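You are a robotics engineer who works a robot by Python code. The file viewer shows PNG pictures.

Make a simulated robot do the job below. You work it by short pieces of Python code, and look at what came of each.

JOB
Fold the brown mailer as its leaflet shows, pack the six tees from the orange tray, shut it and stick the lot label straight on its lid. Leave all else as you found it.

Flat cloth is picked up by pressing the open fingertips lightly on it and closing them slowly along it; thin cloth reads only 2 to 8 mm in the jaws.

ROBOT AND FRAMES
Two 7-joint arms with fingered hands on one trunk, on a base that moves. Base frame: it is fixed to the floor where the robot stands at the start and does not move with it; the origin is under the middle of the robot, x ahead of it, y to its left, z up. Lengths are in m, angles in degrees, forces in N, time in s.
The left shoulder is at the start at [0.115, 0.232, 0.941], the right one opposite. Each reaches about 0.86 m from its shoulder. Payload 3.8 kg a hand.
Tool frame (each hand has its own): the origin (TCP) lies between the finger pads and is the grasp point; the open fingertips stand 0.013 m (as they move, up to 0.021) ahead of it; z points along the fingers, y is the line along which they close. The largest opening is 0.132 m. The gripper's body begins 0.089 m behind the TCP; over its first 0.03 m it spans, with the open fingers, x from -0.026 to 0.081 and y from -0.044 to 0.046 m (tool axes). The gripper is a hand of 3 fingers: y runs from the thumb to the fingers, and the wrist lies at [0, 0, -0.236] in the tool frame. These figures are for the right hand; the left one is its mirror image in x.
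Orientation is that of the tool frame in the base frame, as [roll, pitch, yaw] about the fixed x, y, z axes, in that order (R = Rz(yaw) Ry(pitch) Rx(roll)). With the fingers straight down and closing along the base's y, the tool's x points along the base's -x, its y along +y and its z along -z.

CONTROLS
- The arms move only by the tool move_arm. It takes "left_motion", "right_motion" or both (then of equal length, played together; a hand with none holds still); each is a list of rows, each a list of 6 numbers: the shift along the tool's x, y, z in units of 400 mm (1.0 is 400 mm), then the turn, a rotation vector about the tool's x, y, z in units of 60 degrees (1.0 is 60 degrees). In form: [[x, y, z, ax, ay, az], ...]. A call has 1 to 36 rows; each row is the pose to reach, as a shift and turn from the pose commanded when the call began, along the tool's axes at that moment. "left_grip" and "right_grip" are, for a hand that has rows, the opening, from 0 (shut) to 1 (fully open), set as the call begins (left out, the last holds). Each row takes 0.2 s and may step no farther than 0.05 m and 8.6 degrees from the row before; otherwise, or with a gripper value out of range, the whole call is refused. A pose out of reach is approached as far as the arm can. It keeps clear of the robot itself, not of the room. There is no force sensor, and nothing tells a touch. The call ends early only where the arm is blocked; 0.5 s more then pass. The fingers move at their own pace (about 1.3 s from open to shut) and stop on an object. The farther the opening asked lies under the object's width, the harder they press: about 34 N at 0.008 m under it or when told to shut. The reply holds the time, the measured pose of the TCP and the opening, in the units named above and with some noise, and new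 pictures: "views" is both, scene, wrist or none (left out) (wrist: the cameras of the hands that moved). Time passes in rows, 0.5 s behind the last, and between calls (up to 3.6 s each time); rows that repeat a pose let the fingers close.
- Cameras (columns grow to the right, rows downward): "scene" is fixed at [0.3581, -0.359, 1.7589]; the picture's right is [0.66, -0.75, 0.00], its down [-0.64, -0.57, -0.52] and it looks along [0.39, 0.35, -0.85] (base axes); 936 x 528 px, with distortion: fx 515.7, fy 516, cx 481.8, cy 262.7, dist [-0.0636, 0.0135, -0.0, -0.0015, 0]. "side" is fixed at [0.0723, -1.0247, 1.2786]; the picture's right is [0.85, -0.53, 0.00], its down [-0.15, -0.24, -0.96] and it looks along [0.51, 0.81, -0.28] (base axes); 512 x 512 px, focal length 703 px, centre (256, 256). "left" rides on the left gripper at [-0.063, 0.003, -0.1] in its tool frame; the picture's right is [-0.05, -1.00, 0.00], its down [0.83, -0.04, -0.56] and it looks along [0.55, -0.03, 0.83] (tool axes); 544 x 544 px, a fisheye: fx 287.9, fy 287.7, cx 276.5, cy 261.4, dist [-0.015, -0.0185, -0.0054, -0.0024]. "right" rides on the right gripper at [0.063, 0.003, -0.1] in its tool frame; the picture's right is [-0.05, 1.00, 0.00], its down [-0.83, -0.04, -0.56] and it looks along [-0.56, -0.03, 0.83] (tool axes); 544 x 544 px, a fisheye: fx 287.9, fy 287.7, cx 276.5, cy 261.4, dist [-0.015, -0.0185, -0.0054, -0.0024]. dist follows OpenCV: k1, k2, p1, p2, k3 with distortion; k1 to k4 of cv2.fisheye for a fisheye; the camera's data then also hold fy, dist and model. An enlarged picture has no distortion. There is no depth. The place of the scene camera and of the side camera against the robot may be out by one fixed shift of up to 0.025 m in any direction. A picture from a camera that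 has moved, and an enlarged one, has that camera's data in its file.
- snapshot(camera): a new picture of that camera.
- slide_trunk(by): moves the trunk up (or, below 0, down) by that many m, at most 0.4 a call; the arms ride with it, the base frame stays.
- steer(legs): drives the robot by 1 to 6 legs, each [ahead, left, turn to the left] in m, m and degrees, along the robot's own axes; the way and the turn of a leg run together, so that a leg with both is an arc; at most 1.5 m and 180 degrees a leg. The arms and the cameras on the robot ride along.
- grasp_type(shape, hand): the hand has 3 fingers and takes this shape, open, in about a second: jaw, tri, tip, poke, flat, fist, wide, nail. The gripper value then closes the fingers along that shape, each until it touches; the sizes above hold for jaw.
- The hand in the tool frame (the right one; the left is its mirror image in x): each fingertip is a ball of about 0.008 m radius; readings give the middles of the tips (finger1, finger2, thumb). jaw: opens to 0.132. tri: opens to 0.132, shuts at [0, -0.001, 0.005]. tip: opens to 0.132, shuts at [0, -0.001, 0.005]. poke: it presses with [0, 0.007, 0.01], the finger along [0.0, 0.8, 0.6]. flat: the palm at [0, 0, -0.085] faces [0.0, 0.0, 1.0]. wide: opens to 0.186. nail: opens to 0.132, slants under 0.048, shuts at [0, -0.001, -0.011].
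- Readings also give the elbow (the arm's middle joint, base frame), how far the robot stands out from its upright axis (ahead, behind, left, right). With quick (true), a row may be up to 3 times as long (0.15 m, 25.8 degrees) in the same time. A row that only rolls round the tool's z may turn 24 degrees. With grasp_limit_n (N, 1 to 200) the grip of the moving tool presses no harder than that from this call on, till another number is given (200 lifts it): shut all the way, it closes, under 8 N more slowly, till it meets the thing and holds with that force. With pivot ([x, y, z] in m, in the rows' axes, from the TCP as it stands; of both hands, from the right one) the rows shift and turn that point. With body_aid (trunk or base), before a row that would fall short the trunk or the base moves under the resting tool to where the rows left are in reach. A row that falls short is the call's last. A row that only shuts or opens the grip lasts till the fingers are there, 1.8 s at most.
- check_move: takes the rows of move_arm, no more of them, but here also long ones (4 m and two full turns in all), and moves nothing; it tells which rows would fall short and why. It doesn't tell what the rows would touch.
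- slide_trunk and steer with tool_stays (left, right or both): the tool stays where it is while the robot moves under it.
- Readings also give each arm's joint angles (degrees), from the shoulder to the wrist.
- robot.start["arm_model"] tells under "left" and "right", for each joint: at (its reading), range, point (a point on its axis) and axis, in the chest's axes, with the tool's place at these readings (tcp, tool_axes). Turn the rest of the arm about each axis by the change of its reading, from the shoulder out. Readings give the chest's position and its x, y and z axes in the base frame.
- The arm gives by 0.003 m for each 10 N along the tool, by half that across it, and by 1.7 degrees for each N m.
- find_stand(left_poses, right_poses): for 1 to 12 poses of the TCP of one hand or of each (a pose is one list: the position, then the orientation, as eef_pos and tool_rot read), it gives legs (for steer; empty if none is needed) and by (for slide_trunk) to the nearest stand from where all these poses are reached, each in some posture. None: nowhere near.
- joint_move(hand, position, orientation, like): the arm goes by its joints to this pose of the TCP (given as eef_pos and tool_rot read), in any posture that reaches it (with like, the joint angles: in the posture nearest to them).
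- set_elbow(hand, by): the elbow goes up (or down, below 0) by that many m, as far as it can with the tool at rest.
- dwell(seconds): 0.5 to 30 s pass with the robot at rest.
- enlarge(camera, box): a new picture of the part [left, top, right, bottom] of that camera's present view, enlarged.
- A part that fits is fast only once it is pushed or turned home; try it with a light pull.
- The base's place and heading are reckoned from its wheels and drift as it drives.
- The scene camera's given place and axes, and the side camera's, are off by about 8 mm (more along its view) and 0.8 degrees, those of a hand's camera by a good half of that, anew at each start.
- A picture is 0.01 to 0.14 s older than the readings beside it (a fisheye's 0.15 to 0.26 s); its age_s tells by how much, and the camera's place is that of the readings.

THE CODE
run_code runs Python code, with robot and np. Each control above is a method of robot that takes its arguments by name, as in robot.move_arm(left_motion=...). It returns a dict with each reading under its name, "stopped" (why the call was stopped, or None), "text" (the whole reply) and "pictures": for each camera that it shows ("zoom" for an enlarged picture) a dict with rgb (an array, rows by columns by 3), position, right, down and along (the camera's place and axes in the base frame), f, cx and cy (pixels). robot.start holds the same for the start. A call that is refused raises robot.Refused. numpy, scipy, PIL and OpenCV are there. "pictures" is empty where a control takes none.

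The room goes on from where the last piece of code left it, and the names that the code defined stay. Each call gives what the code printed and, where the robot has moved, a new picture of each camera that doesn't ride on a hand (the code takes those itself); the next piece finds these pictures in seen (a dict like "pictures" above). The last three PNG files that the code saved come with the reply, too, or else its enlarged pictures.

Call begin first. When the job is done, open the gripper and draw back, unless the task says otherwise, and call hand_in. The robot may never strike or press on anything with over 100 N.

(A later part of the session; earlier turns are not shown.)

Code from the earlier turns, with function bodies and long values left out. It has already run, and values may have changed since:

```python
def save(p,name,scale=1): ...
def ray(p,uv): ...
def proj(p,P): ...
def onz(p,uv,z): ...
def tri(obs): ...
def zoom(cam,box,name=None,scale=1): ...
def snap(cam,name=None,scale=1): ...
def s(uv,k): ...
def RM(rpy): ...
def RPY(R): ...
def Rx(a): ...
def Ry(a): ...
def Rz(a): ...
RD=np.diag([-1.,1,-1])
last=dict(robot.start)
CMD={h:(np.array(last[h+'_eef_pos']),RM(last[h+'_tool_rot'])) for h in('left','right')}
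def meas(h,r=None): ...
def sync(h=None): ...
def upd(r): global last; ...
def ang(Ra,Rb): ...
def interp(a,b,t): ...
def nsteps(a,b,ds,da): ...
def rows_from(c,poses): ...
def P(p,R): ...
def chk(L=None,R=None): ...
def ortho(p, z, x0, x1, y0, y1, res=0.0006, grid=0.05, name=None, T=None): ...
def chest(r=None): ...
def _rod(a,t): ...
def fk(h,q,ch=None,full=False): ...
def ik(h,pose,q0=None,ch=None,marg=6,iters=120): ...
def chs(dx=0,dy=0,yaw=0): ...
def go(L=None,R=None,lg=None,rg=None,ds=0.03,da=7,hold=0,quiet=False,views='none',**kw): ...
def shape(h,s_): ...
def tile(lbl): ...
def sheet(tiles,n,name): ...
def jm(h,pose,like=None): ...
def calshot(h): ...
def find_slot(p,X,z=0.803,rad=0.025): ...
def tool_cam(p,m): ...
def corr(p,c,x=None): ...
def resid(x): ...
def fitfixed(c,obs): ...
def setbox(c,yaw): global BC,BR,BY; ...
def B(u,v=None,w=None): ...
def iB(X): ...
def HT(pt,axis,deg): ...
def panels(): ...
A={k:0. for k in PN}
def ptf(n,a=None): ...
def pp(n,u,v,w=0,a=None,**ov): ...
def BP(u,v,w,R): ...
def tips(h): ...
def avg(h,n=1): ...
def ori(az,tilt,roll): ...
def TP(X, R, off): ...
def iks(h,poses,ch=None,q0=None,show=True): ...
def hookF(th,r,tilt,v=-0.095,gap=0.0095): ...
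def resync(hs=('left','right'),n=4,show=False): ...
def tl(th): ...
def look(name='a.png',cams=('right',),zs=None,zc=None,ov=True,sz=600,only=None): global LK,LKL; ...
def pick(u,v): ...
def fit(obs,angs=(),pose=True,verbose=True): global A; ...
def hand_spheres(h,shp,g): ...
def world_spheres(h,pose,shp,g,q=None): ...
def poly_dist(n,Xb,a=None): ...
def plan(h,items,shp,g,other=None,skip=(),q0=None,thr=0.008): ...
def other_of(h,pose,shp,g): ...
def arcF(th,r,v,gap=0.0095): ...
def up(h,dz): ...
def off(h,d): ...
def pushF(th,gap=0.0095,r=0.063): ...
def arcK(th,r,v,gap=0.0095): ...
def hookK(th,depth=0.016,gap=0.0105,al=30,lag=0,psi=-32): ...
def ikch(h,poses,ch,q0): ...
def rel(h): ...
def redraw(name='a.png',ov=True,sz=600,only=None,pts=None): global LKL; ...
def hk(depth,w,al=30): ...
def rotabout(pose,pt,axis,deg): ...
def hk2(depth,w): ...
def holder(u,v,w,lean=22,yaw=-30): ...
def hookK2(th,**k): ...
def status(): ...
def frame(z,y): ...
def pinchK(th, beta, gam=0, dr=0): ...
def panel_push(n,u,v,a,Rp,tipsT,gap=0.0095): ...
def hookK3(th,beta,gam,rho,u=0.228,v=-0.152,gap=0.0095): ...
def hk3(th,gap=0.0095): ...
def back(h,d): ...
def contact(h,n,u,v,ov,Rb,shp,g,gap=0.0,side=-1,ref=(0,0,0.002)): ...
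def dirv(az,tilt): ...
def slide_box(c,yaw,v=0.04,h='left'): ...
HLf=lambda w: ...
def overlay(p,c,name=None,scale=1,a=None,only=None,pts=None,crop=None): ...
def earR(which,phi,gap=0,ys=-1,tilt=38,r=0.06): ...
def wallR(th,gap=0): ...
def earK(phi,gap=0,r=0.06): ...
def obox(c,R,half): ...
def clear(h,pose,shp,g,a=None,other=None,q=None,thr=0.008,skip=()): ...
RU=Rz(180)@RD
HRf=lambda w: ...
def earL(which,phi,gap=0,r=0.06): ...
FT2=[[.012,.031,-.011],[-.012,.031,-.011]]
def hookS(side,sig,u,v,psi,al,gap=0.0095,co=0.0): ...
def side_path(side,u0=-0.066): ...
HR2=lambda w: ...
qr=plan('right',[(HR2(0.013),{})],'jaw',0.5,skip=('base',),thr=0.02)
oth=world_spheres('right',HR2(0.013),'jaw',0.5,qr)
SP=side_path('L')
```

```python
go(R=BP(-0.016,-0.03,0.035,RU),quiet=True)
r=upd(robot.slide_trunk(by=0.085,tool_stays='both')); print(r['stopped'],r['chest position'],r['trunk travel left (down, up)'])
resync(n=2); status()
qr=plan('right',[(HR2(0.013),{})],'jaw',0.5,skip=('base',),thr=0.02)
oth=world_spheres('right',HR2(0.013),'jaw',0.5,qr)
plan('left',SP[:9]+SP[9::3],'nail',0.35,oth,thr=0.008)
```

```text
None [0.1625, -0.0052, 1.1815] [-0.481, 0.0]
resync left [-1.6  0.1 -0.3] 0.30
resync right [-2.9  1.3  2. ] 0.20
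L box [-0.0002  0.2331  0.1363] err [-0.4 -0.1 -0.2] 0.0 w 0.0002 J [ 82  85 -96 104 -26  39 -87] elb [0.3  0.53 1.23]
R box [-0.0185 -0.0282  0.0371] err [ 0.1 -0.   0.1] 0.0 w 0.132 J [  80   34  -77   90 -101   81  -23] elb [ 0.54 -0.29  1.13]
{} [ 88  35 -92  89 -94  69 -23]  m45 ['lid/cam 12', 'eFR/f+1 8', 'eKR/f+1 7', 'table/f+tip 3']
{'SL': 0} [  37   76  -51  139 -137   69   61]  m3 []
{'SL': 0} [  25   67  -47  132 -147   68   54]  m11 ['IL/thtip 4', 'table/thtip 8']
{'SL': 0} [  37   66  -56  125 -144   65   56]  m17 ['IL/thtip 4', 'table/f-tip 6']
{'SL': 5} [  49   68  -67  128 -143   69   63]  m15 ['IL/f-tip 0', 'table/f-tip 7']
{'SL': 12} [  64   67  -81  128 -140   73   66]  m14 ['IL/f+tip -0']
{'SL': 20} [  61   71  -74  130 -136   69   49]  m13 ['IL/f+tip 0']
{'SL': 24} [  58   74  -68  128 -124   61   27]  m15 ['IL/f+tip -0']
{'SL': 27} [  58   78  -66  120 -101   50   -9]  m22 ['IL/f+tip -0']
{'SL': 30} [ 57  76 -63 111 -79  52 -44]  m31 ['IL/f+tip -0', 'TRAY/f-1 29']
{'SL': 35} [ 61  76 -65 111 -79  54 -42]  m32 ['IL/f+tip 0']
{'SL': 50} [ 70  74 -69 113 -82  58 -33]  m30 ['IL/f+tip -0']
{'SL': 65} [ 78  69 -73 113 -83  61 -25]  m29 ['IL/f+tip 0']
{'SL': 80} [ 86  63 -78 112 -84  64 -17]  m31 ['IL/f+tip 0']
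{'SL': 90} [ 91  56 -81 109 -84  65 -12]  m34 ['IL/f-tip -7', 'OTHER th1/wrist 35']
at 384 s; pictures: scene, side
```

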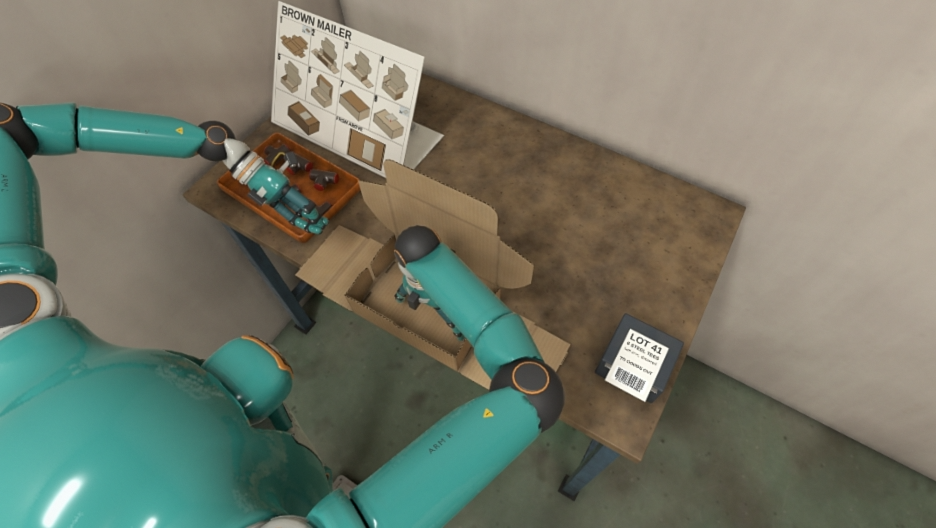

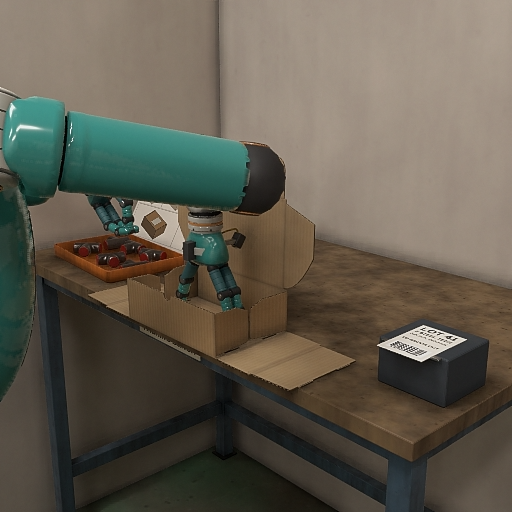

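```python
go(R=BP(-0.016,-0.034,0.033,RU),rg=0.5,hold=2,quiet=True)
go(R=[HR2(0.025),HR2(0.004)],ds=0.006,hold=1,quiet=True)
go(L=off('left',[-0.04,0.03,0.0]),quiet=True)
shape('left','nail')
go(L=SP[0][0],lg=0.35,quiet=True)
go(L=SP[1][0],ds=0.015,hold=1)
print(iB(tips('left')),last['left_fingertips'])
look(cams=('left',),zs=[40,230,240,400],zc=[260,200,400,340])
```

```text
left nail 0.1316 [[-0.0117, 0.0696, 0.0066], [0.0122, 0.0698, 0.0067], [-0.0002, -0.0726, 0.006]]
L box [-0.0745  0.2636 -0.012 ] err [-0.1 -1.2  0.2] 0.6 w 0.0475 J [  66   76  -98  133 -156   53   84] elb [0.32 0.53 1.16]
R box [-0.0165 -0.0377  0.0148] err [-0.5  0.3 10.8] 0.6 w 0.0663 J [  79   34  -78   89 -103   80  -24] elb [ 0.54 -0.28  1.11]
[[-0.1015  0.2856 -0.0175]
 [-0.1087  0.2641 -0.0169]
 [-0.0535  0.2556  0.013 ]] [[-0.0114, 0.0317, -0.0104], [0.0113, 0.0309, -0.0106], [0.0003, -0.0315, -0.0117]]
at 397 s; pictures: scene, side, a.png
```

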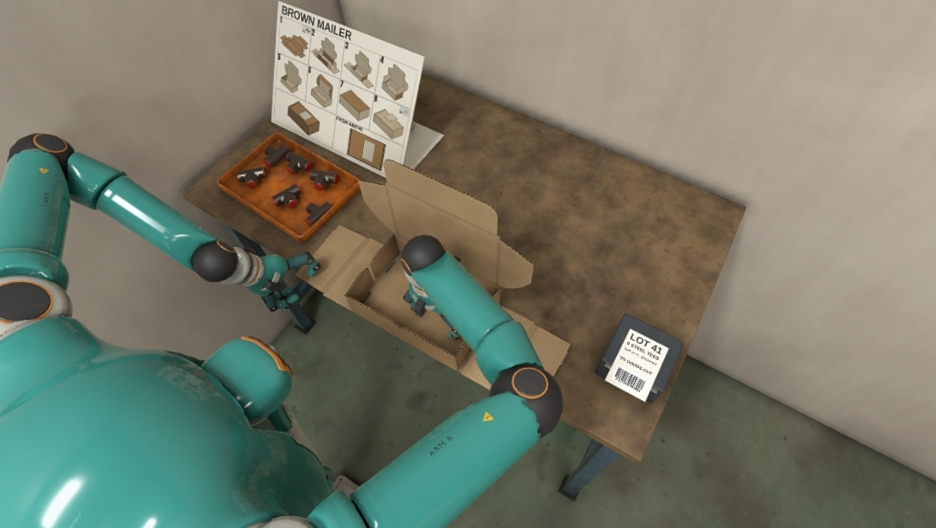

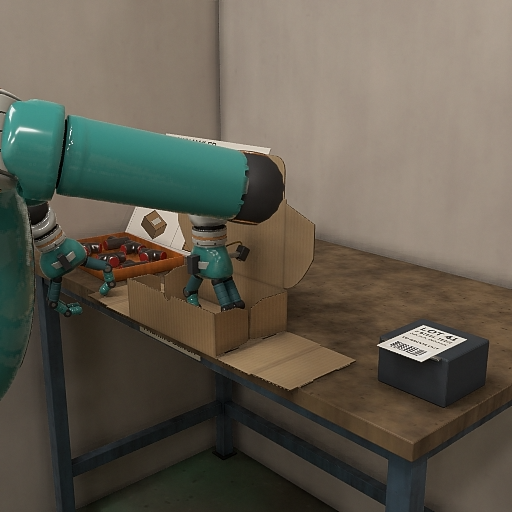

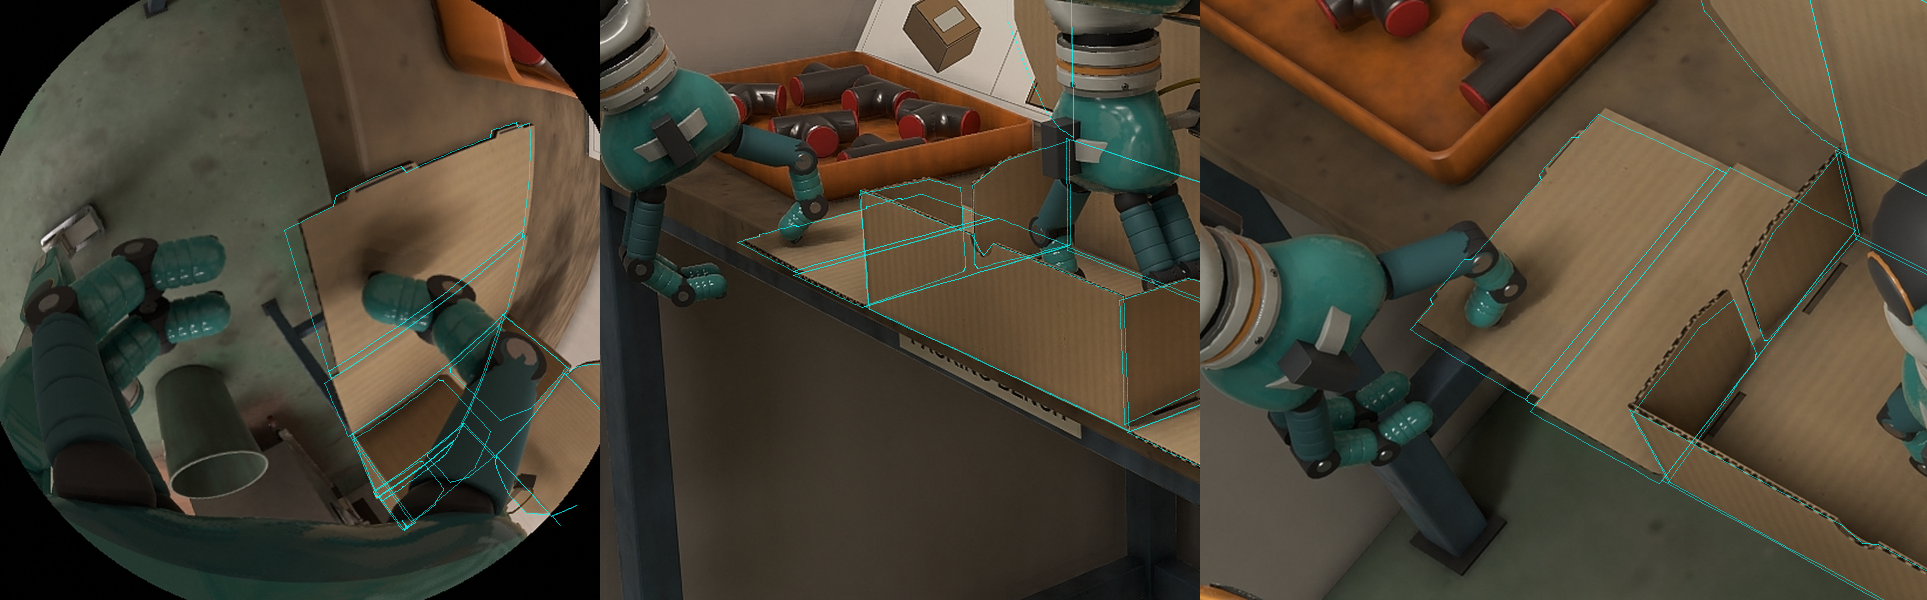

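```python
go(R=HR2(0.006),quiet=True)
fit([(pick(1606,108),'IL',.076,.289),(pick(1420,324),'IL',-.076,.289),(pick(298,222),'IL',-.076,.289),(pick(533,124),'IL',.076,.289),(pick(1632,405),'F',-.16,.125,-.0015),(pick(1125,298),'F',-.16,-.125,-.0015),(pick(1128,428),'F',-.081,-.125,-.0015)],angs=['F'])
SP=side_path('L',u0=-0.068)
go(L=[p for p,_ in SP[1:3]],ds=0.008,hold=1)
go(L=[p for p,_ in SP[3:9]],ds=0.008,da=5,hold=1)
A['SL']=29
look(cams=('left','right'),zc=[260,200,400,340])
```

```text
box [0.6438 0.0302 0.8035] yaw 10.8 {'F': np.float64(88.4)} res [ 0.  -0.3  1.4  0.9 -0.5 -0.2 -0.  -0.  -0.4 -0.2  0.4  0.8 -0.8 -1.9]
L box [-0.035   0.2509 -0.0115] err [2.4 0.1 0.7] 0.3 w 0.0475 J [  70   71  -97  124 -147   50   79] elb [0.34 0.51 1.17]
R box [-0.0176 -0.0372  0.0135] err [0.8 0.3 7.5] 0.4 w 0.0664 J [  78   34  -78   87 -103   79  -25] elb [ 0.53 -0.28  1.11]
L box [-0.0303  0.2254  0.0691] err [0.6 0.1 1. ] 0.5 w 0.0479 J [  85   78 -100  109  -63   37  -54] elb [0.34 0.51 1.23]
R box [-0.0175 -0.0372  0.0138] err [0.9 0.3 7.8] 0.6 w 0.0653 J [  78   34  -78   88 -103   79  -25] elb [ 0.54 -0.28  1.12]
at 404 s; pictures: scene, side, a.png
```

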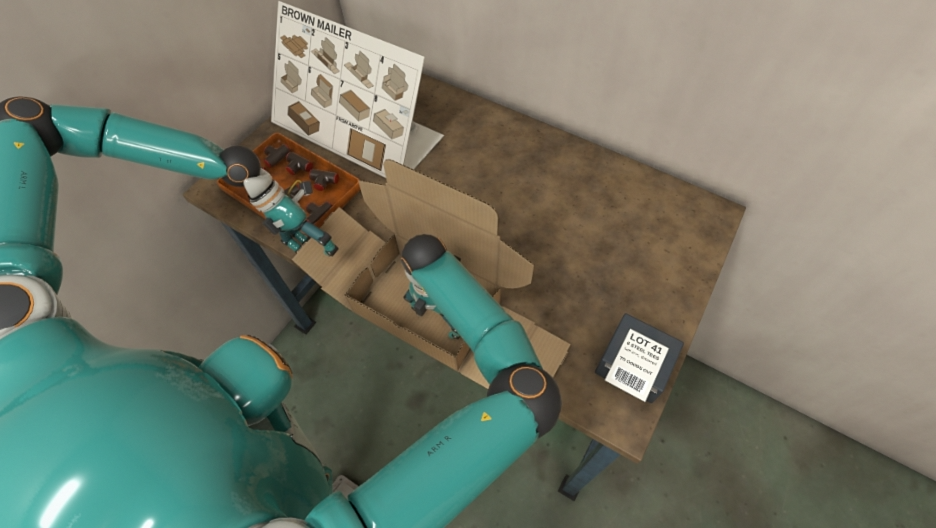

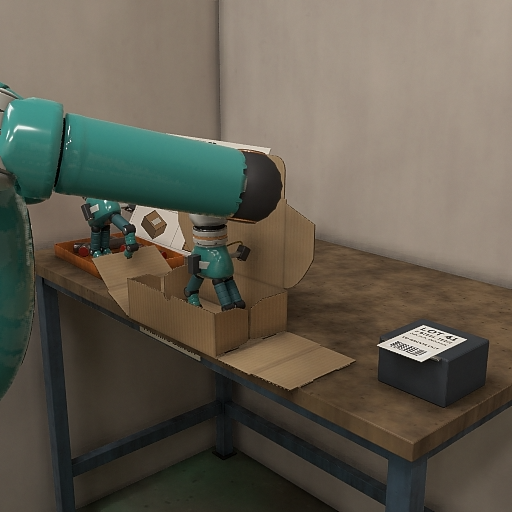

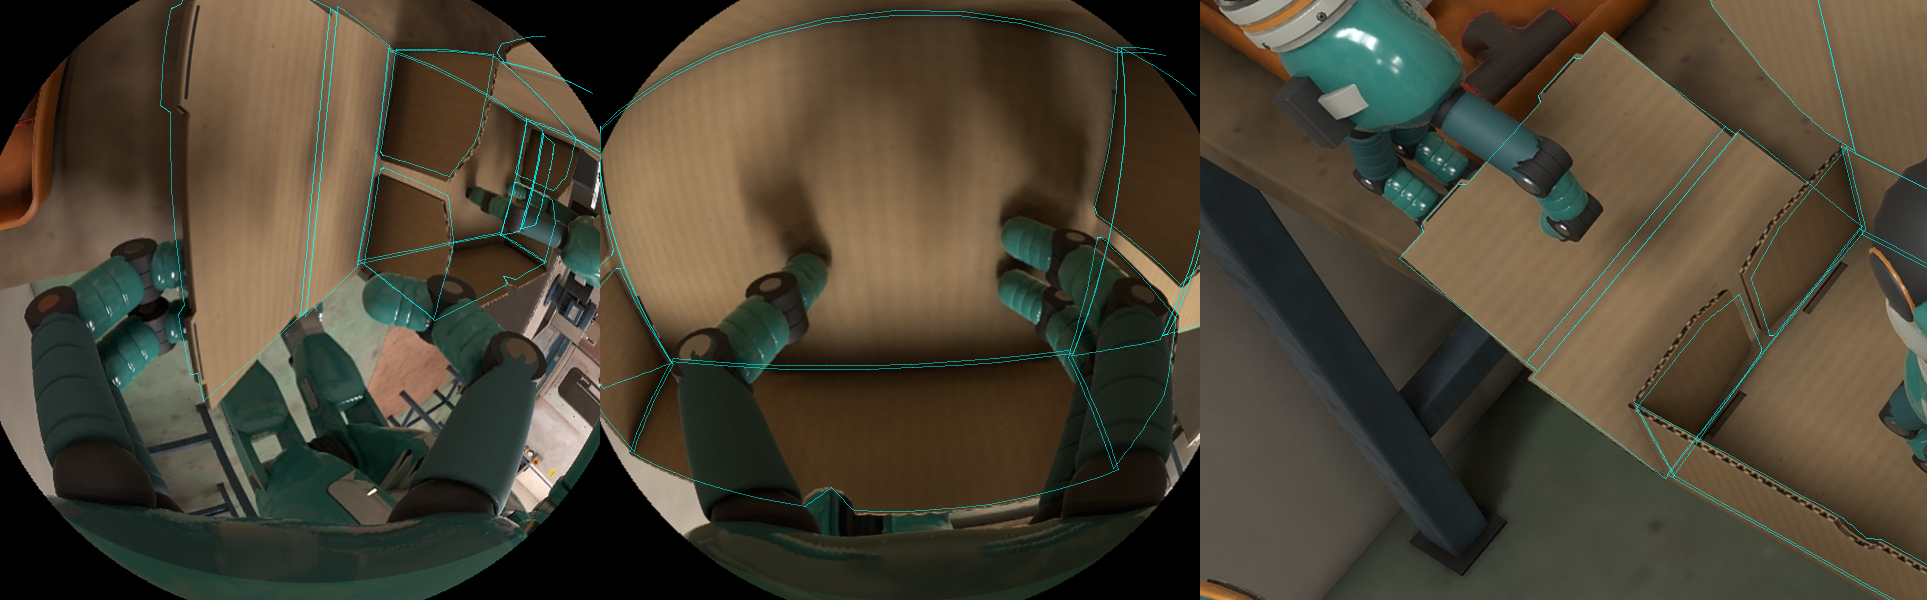

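```python
go(L=[p for p,_ in SP[9:]],ds=0.008,da=5,hold=3)
A.update(SL=90,eFL=90,eKL=90,TL=2,IL=2)
look(cams=('left','right'),zc=[290,170,450,330])
```

```text
L box [-0.0231  0.0928  0.1414] err [0.8 0.2 1.2] 0.2 w 0.0478 J [ 107   54 -103  107  -73   51  -18] elb [0.44 0.4  1.29]
R box [-0.0175 -0.0377  0.0136] err [ 0.9 -0.2  7.6] 0.6 w 0.0661 J [  78   34  -78   88 -103   79  -25] elb [ 0.54 -0.28  1.12]
at 410 s; pictures: scene, side, a.png
```

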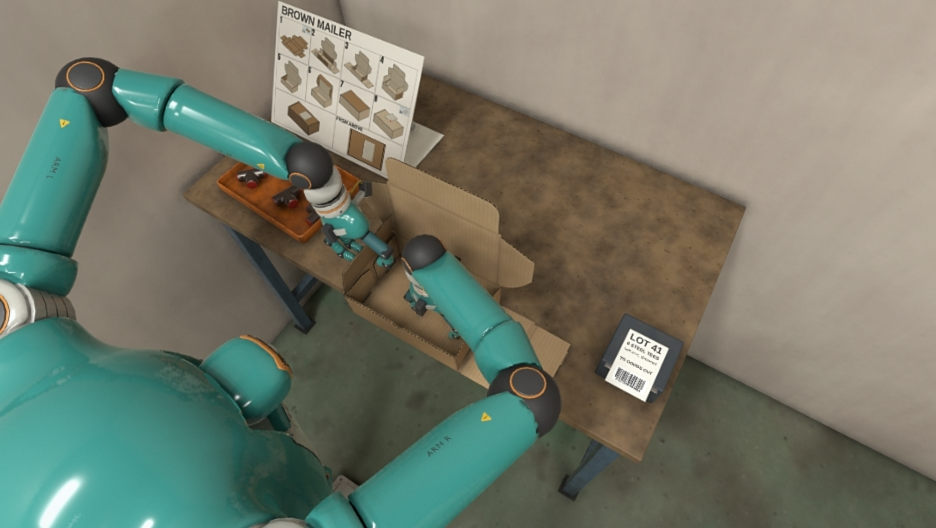

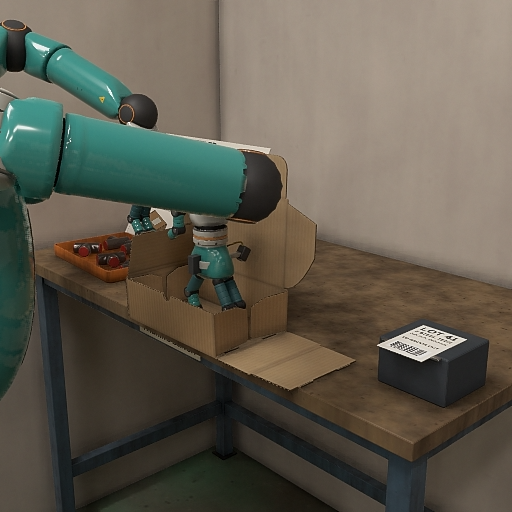

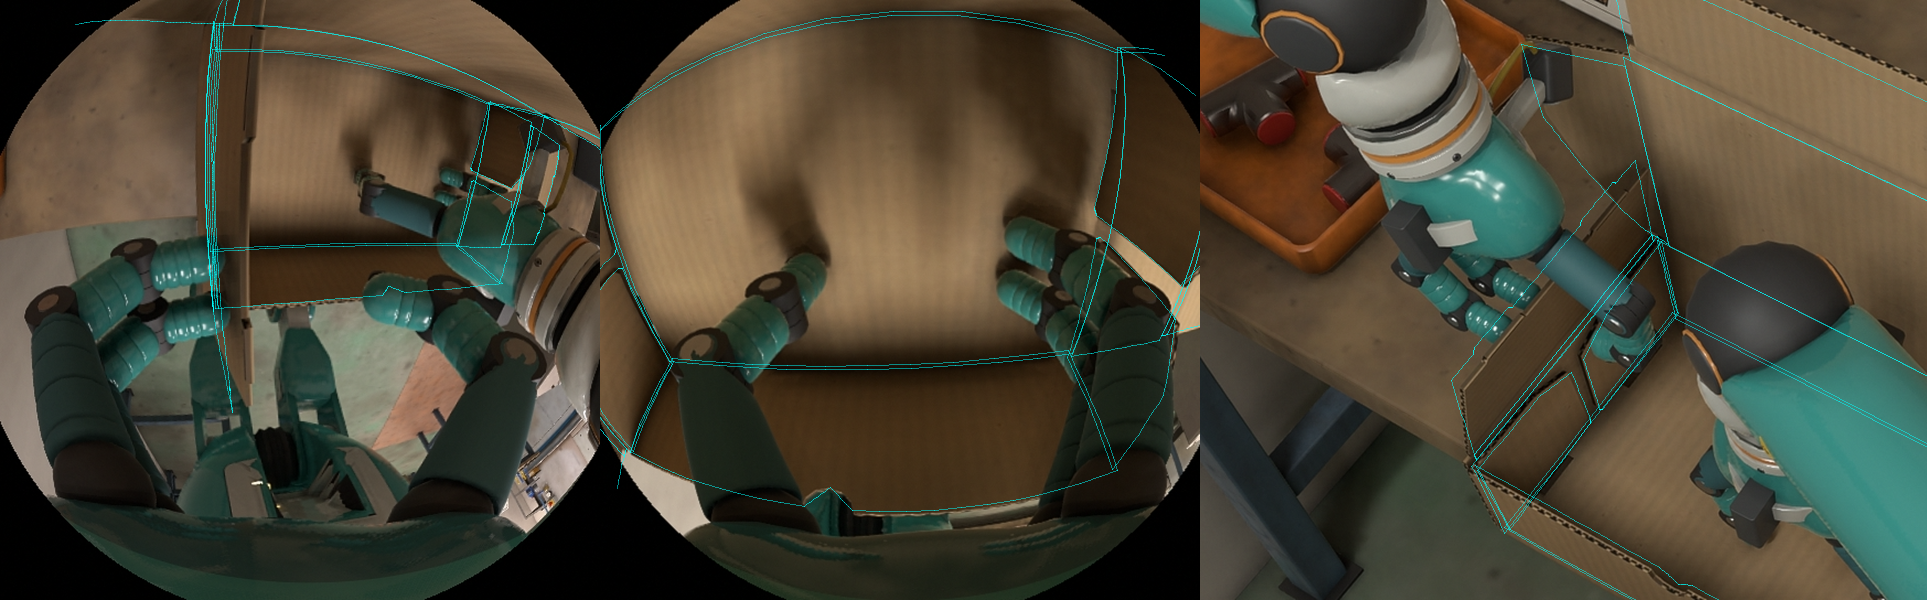

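```python
go(L=[hookS('L',t,-0.025,0.272,-88,np.interp(t,[30,90],[30,15])) for t in range(90,59,-5)]+[hookS('L',60,-0.025,0.272,-88,22,gap=0.02)],ds=0.012,hold=1,quiet=True)
A.update(SL=62,TL=1,IL=1)
look('b.png',cams=('left','right'),zc=[290,170,450,330])
go(L=[hookS('L',60,-0.025,0.325,-88,22,gap=0.022),BP(-0.03,0.2,0.22,RD)],quiet=True)
```

```text
at 415 s; pictures: scene, side, b.png
```

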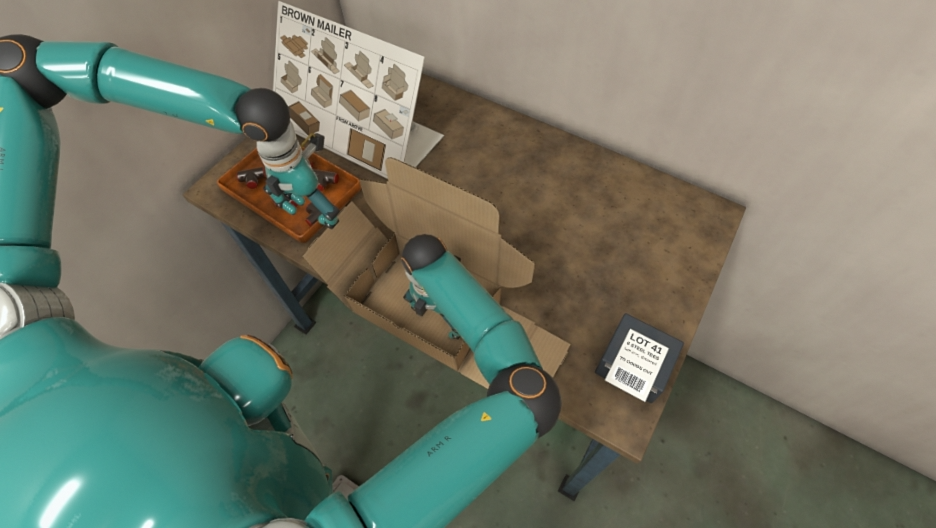

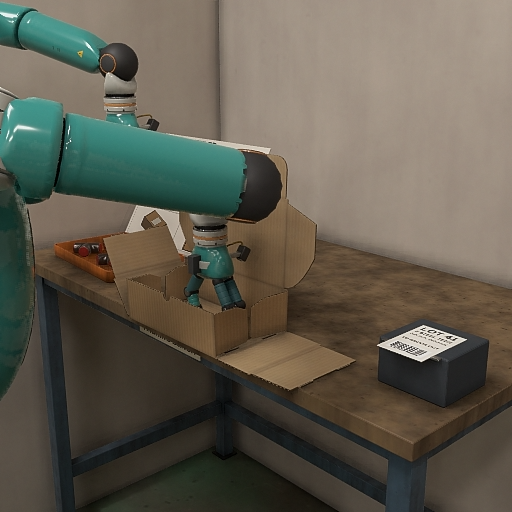

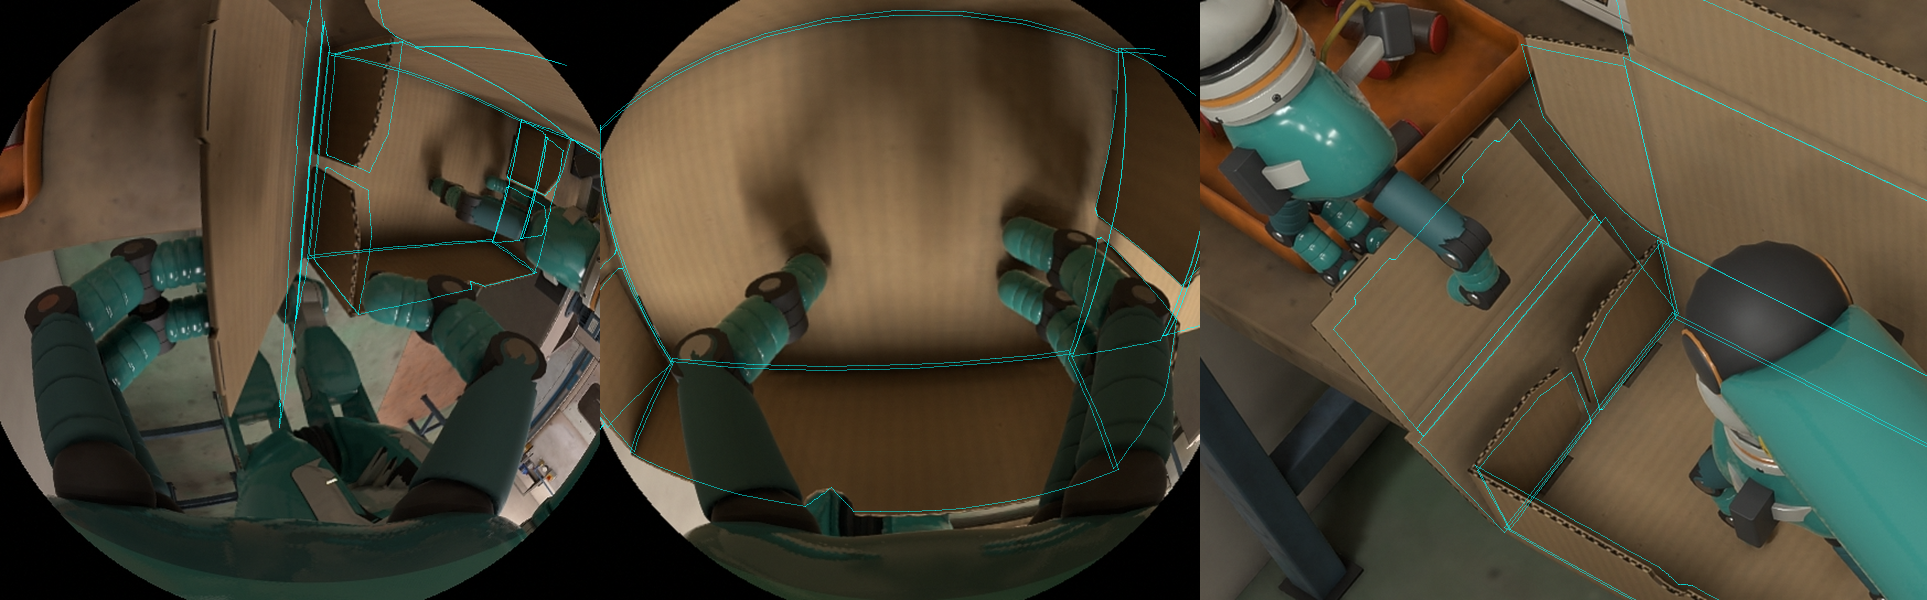

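```python
A.update(SL=53,TL=1,IL=1,eFL=84,eKL=85)
shape('left','jaw')
go(R=[up('right',0.03),BP(-0.02,-0.038,0.12,RU),BP(-0.05,-0.24,0.13,RU)],quiet=True)
go(L=[BP(-0.025,0.06,0.2,RD),BP(-0.02,0.0,0.12,RD)],lg=0.85,quiet=True)
go(L=BP(-0.016,0.0,0.025,RD),quiet=True,hold=1); resync(n=1)
go(L=BP(-0.016,0.0,0.007,RD),ds=0.006,hold=1)
go(L=rotabout(CMD['left'],[0,0.1,0],[0,0,1],-4),ds=0.003,da=0.7,hold=1)
go(L=up('left',0.016),ds=0.01,quiet=True)
setbox(BC+BR@np.array([-0.004,0,0]),BY-2.5)
look(cams=('left','right'),zc=[290,150,590,420])
```

```text
left jaw 0.1309 [[-0.0126, 0.0745, 0.0051], [0.0119, 0.0743, 0.0053], [0.0005, -0.0737, 0.0052]]
resync left [ 1.4  2.1 -0.9] 0.34
resync right [ 1.3 -0.8 -0.5] 0.15
L box [-0.0156 -0.0005  0.0122] err [ 0.4 -0.5  5.2] 0.2 w 0.1124 J [ 100   21 -107   78  -78   58  -13] elb [0.5  0.25 1.2 ]
R box [-0.0493 -0.241   0.1291] err [-0.4  0.1 -0.4] 0.0 w 0.0665 J [ 76  70 -68 107 -91  84 -41] elb [ 0.47 -0.46  1.2 ]
L box [-0.0205 -0.0004  0.0115] err [ 2.4 -1.7  4.5] 0.6 w 0.112 J [ 100   21 -107   80  -78   58  -15] elb [0.5  0.25 1.21]
R box [-0.0489 -0.2409  0.1296] err [0.  0.1 0.1] 0.1 w 0.0665 J [ 76  70 -68 108 -91  84 -41] elb [ 0.47 -0.46  1.2 ]
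at 427 s; pictures: scene, side, a.png
```

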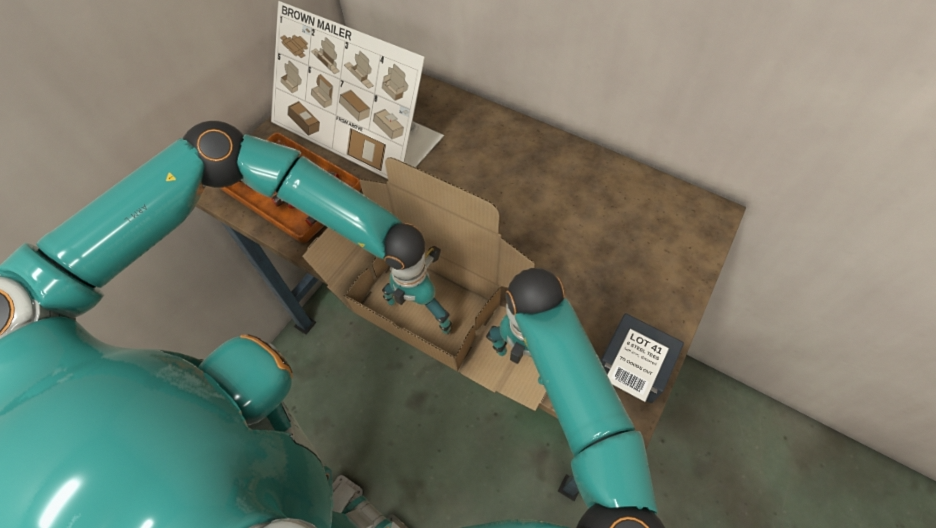

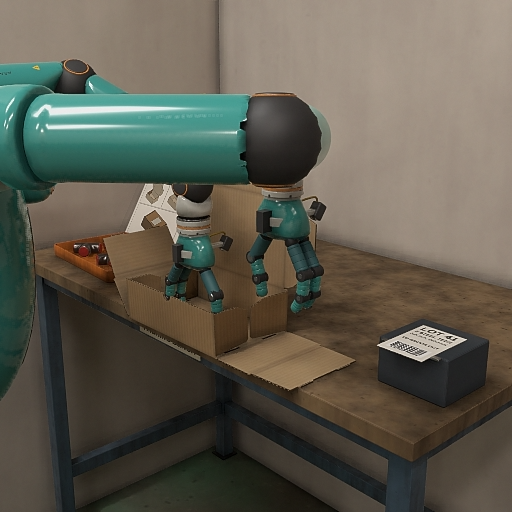

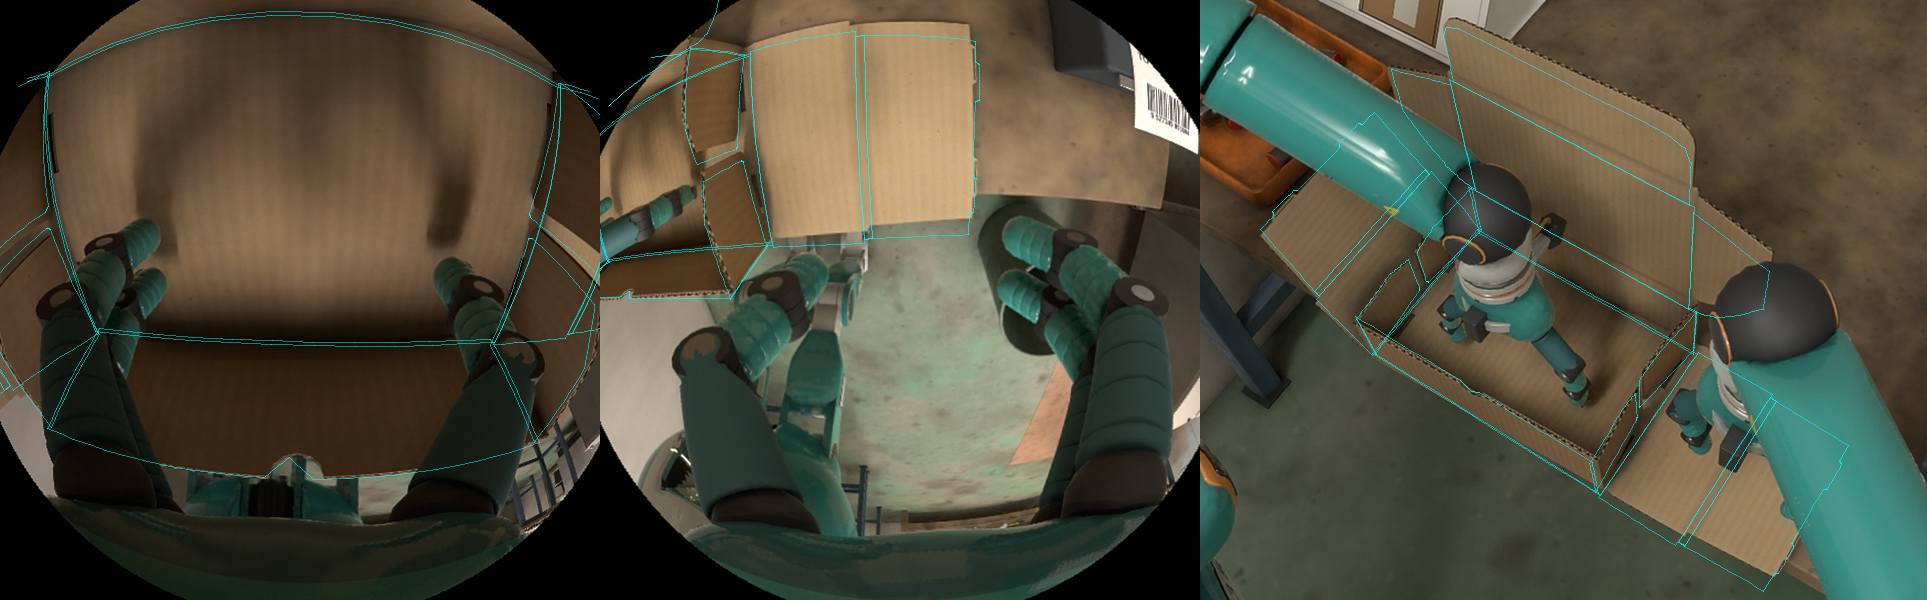

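```python
setbox([0.6432,0.0302,BC[2]],10.6)
go(L=[BP(-0.012,-0.02,0.022,RD),BP(-0.012,-0.02,0.006,RD)],ds=0.008,quiet=True,hold=1)
go(L=off('left',[-0.019,0,0]),ds=0.003,hold=1)
go(L=up('left',0.016),ds=0.01,quiet=True)
setbox(BC+BR@np.array([-0.011,0,0]),BY)
look(cams=('left','right'),zc=[290,150,590,420])
```

```text
L box [-0.0283 -0.0231  0.0127] err [ 2.7 -3.1  6.7] 0.4 w 0.113 J [ 101   18 -108   78  -77   57  -10] elb [0.5  0.23 1.21]
R box [-0.0476 -0.2418  0.1294] err [-0.3 -0.5 -0.1] 0.0 w 0.0665 J [ 76  70 -68 107 -91  84 -41] elb [ 0.46 -0.45  1.2 ]
at 432 s; pictures: scene, side, a.png
```

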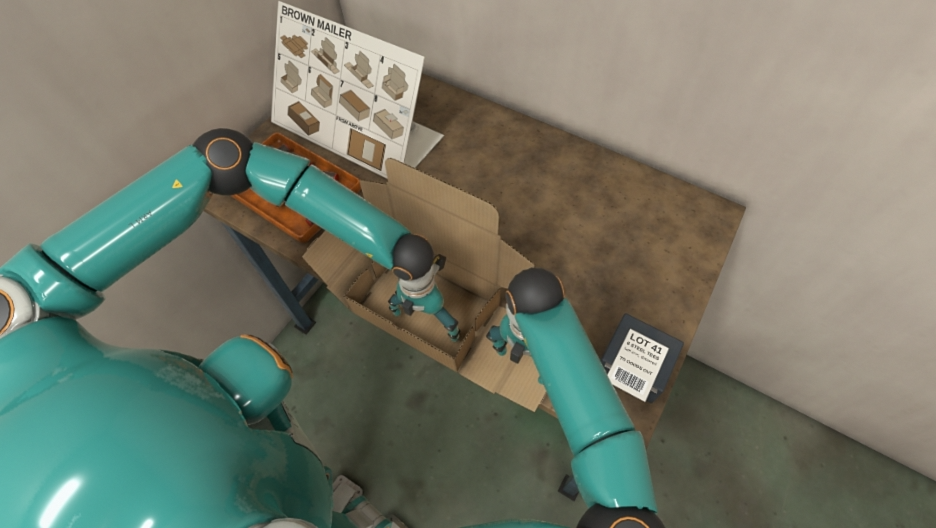

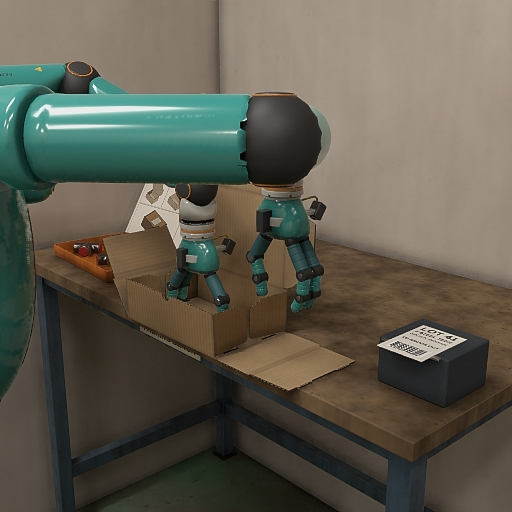

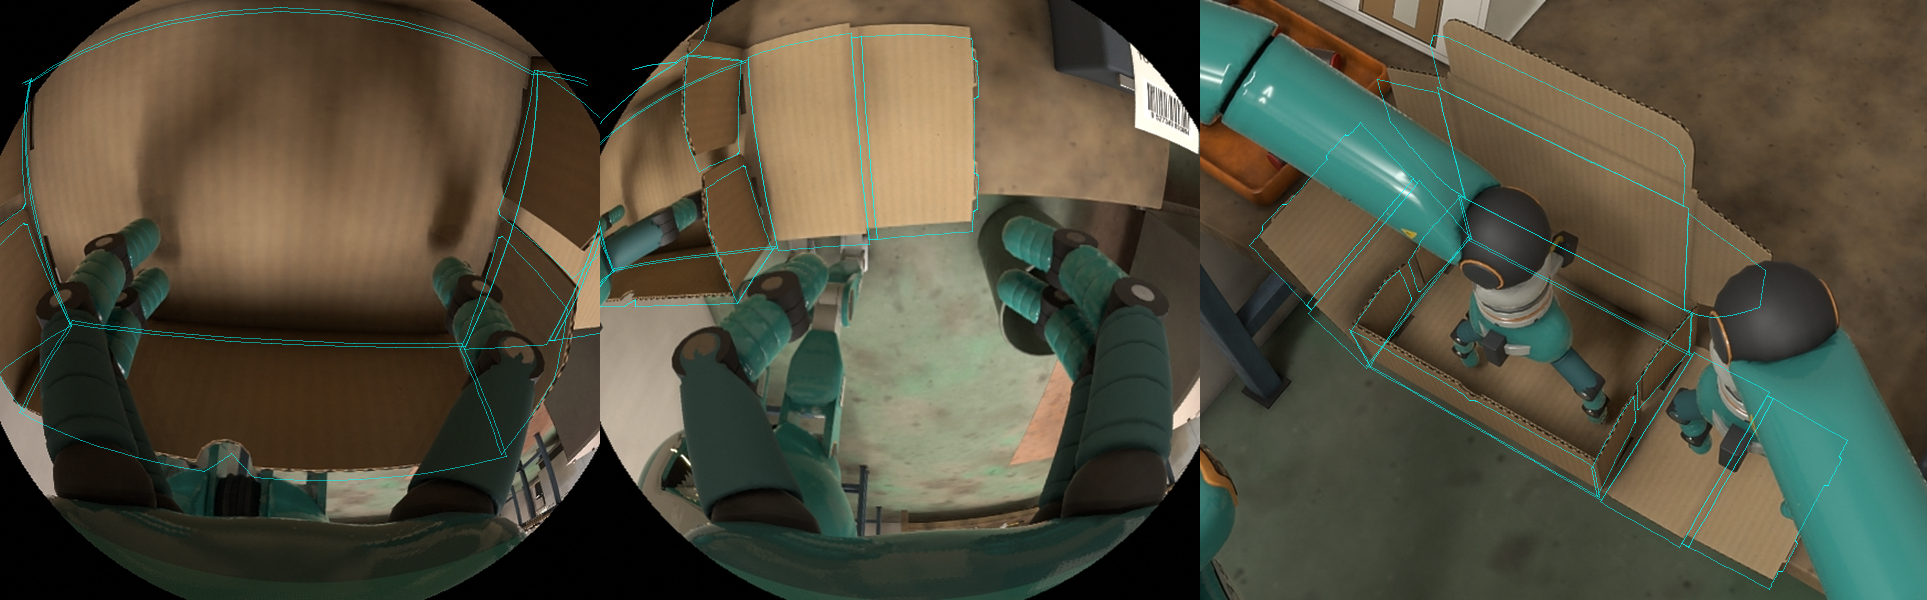

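```python
fit([(pick(968,27),'IR',.076,-.289),(pick(972,220),'IR',-.076,-.289),(pick(849,23),'SR',.083,-.207),(pick(1597,458),'F',-.16,-.125,-.0015),(pick(1361,318),'F',-.16,.125,-.0015),(pick(1697,189),'lid',.32,-.117),(pick(1261,231),'IL',-.076,.289)],angs=['F','K','SL'])
for px in((990,195),(1100,201)):
    q_,uv=pick(*px); print(iB(onz(q_,uv,0.798)))
```

```text
box [0.6442 0.0318 0.8035] yaw 10.1 {'F': np.float64(88.6), 'K': np.float64(87.5), 'SL': np.float64(54.2)} res [-1.4  0.1  1.3 -0.5 -0.4  1.3 -0.9  1.7  4.1  0.8 -2.2 -1.6  0.1 -0.9]
[-0.0564 -0.3051 -0.0055]
[-0.0564 -0.4097 -0.0055]
at 432 s; pictures: none, as the robot has not moved
```

```python
HL2=lambda w:BP(-0.016,0.038,w,RD)
go(L=BP(-0.016,0.034,0.033,RD),lg=0.5,hold=2,quiet=True)
go(L=[HL2(0.025),HL2(0.006)],ds=0.006,hold=1,quiet=True)
oth=other_of('left',HL2(0.013),'jaw',0.5)
def side_path(side,u0=-0.066,p0=-20):
    it=[(0,-0.105,0.268,p0,27,-0.05,0),(0,-0.105,0.268,p0,27,0.015,0),(0,u0,0.26,p0,27,0.015,0),(5,u0,0.26,p0,27,0.0095,1),(10,u0+0.002,0.26,p0,27,0.0095,1),(14,-0.061,0.263,-20,27,0.0095,1),(20,-0.058,0.268,-35,30,0.0095,0.7),
        (24,-0.056,0.271,-50,30,0.0095,0.5),(27,-0.046,0.272,-70,30,0.0095,0.2),(30,-0.032,0.272,-88,30,0.0095,0)]
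    it+=[(t,-0.025,0.272,-88,np.interp(t,[30,90],[30,15]),0.0095,0) for t in range(35,96,5)]
    return [(hookS(side,*i),{'S'+side:min(i[0],90)}) for i in it]
SP=side_path('R',-0.068,-4)
plan('right',SP[:10]+SP[10::4],'nail',0.35,oth,thr=0.008)
shape('right','nail')
go(R=SP[0][0],rg=0.35,quiet=True)
go(R=SP[1][0],ds=0.015,hold=1)
print(iB(tips('right')),last['right_fingertips'])
look(cams=('right',),zs=[180,280,380,450])
```

```text
{'SR': 0} [  40   78  -51  129 -133   64   59]  m13 []
{'SR': 0} [  33   71  -52  122 -142   61   57]  m20 ['IR/thtip 4', 'table/thtip 7']
{'SR': 0} [  43   69  -60  116 -139   59   58]  m24 ['IR/thtip 4', 'table/f+tip 2']
{'SR': 5} [  52   70  -69  119 -140   63   64]  m23 ['IR/f-tip -0', 'table/f+tip 3']
{'SR': 10} [  61   69  -78  120 -140   68   68]  m22 ['IR/f+tip 0']
{'SR': 14} [  61   70  -76  119 -135   65   48]  m23 ['IR/f-tip 0']
{'SR': 20} [  57   74  -69  119 -127   58   26]  m23 ['IR/f-tip -0']
{'SR': 24} [  58   76  -68  115 -111   53    2]  m27 ['IR/f-tip -0']
{'SR': 27} [ 59  75 -66 105 -85  53 -37]  m37 ['IR/f-tip -0']
{'SR': 30} [ 62  72 -66  94 -68  61 -67]  m48 ['IR/f-tip 0']
{'SR': 35} [ 65  71 -68  94 -68  61 -65]  m48 ['IR/f-tip 0']
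{'SR': 55} [ 74  70 -73 100 -72  63 -53]  m43 ['IR/f-tip -0']
{'SR': 75} [ 83  65 -77 103 -76  66 -41]  m40 ['IR/f-tip 0']
{'SR': 90} [ 89  58 -81 102 -79  67 -31]  m40 ['IR/f+tip -7', 'OTHER th1/wrist 35']
right nail 0.1303 [[0.0119, 0.0734, 0.0046], [-0.0121, 0.0736, 0.0055], [-0.0003, -0.0726, 0.0047]]
L box [-0.0167  0.0352  0.0136] err [-0.7 -2.8  7.6] 0.6 w 0.0659 J [ 101   27 -109   85  -79   56  -13] elb [0.5  0.28 1.22]
R box [-0.0716 -0.2657 -0.0108] err [0.8 0.  1.4] 0.6 w 0.0475 J [  43   75  -66  123 -142   56   64] elb [ 0.38 -0.51  1.11]
[[-0.102  -0.2802 -0.0146]
 [-0.1054 -0.2559 -0.0149]
 [-0.0475 -0.2638  0.015 ]] [[0.012, 0.0297, -0.0109], [-0.0125, 0.0311, -0.0113], [0.0, -0.0333, -0.0119]]
at 440 s; pictures: scene, side, a.png
```

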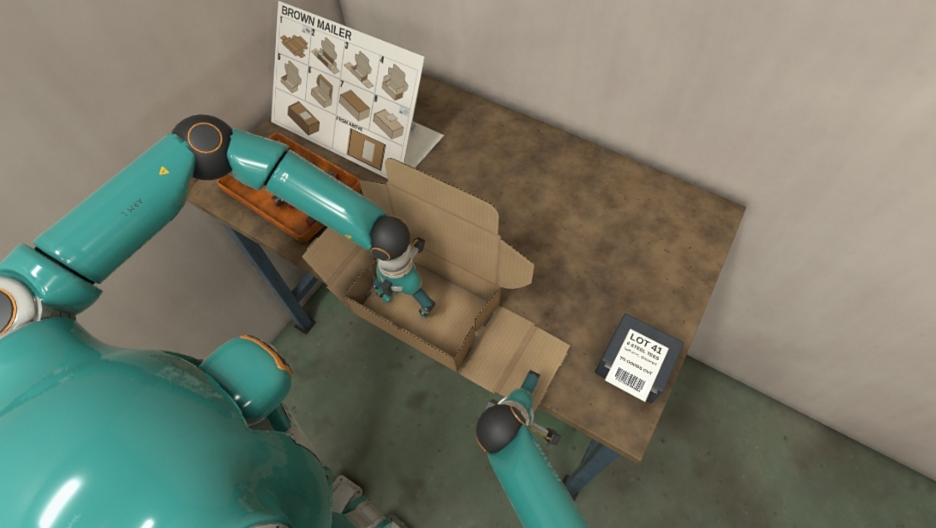

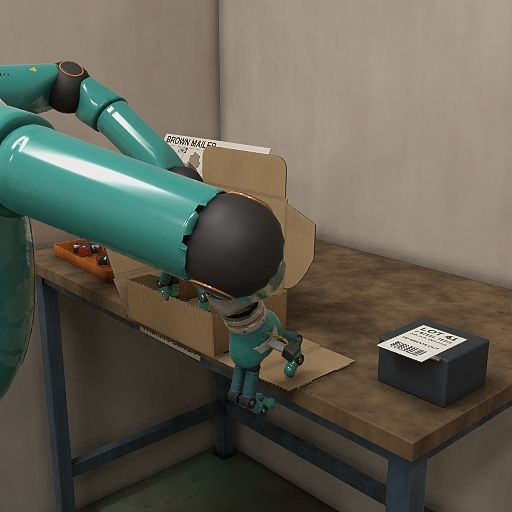

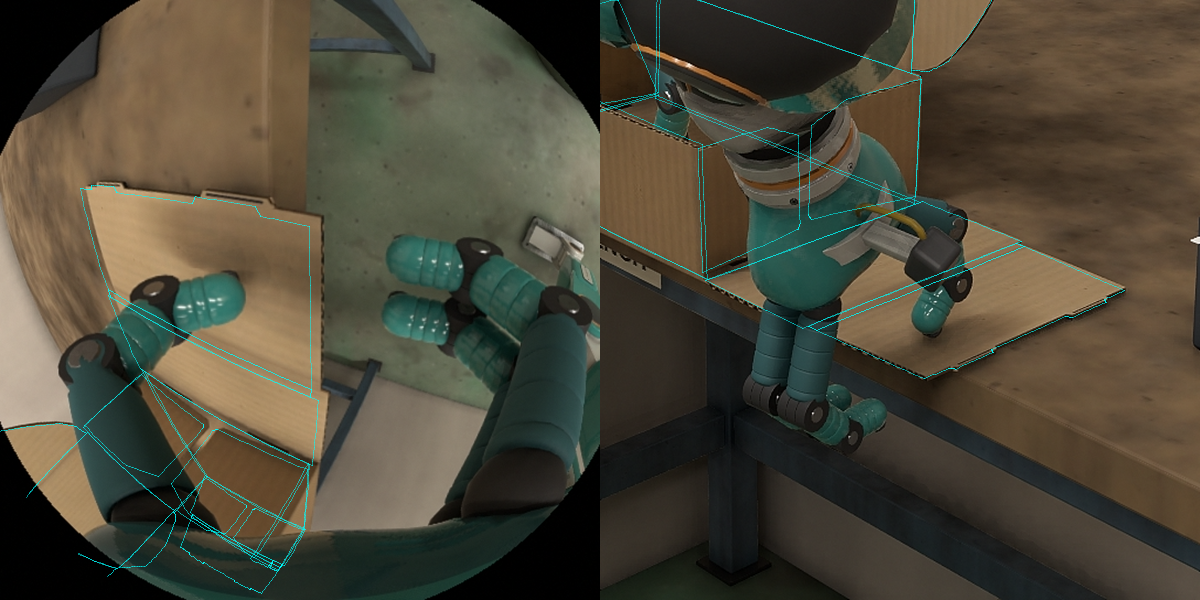

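```python
SP=side_path('R',-0.070,-4)
go(R=[p for p,_ in SP[1:3]],ds=0.008,hold=1)
go(R=[p for p,_ in SP[3:10]],ds=0.008,da=5,hold=1)
A['SR']=29
look(cams=('right','left'),zc=[440,280,600,440])
```

```text
L box [-0.0167  0.0353  0.0136] err [-0.7 -2.7  7.6] 0.6 w 0.0659 J [ 100   27 -109   85  -79   56  -13] elb [0.5  0.28 1.22]
R box [-0.0373 -0.2573 -0.0111] err [0.1 0.4 1.1] 0.5 w 0.0475 J [  47   71  -66  117 -139   56   62] elb [ 0.4  -0.49  1.11]
L box [-0.0166  0.0353  0.0135] err [-0.6 -2.7  7.5] 0.5 w 0.0659 J [ 100   27 -109   84  -79   56  -13] elb [0.5  0.28 1.22]
R box [-0.0288 -0.2234  0.068 ] err [ 2.1  1.9 -0.1] 0.5 w 0.0475 J [ 62  72 -67  94 -67  61 -68] elb [ 0.44 -0.48  1.15]
at 448 s; pictures: scene, side, a.png
```

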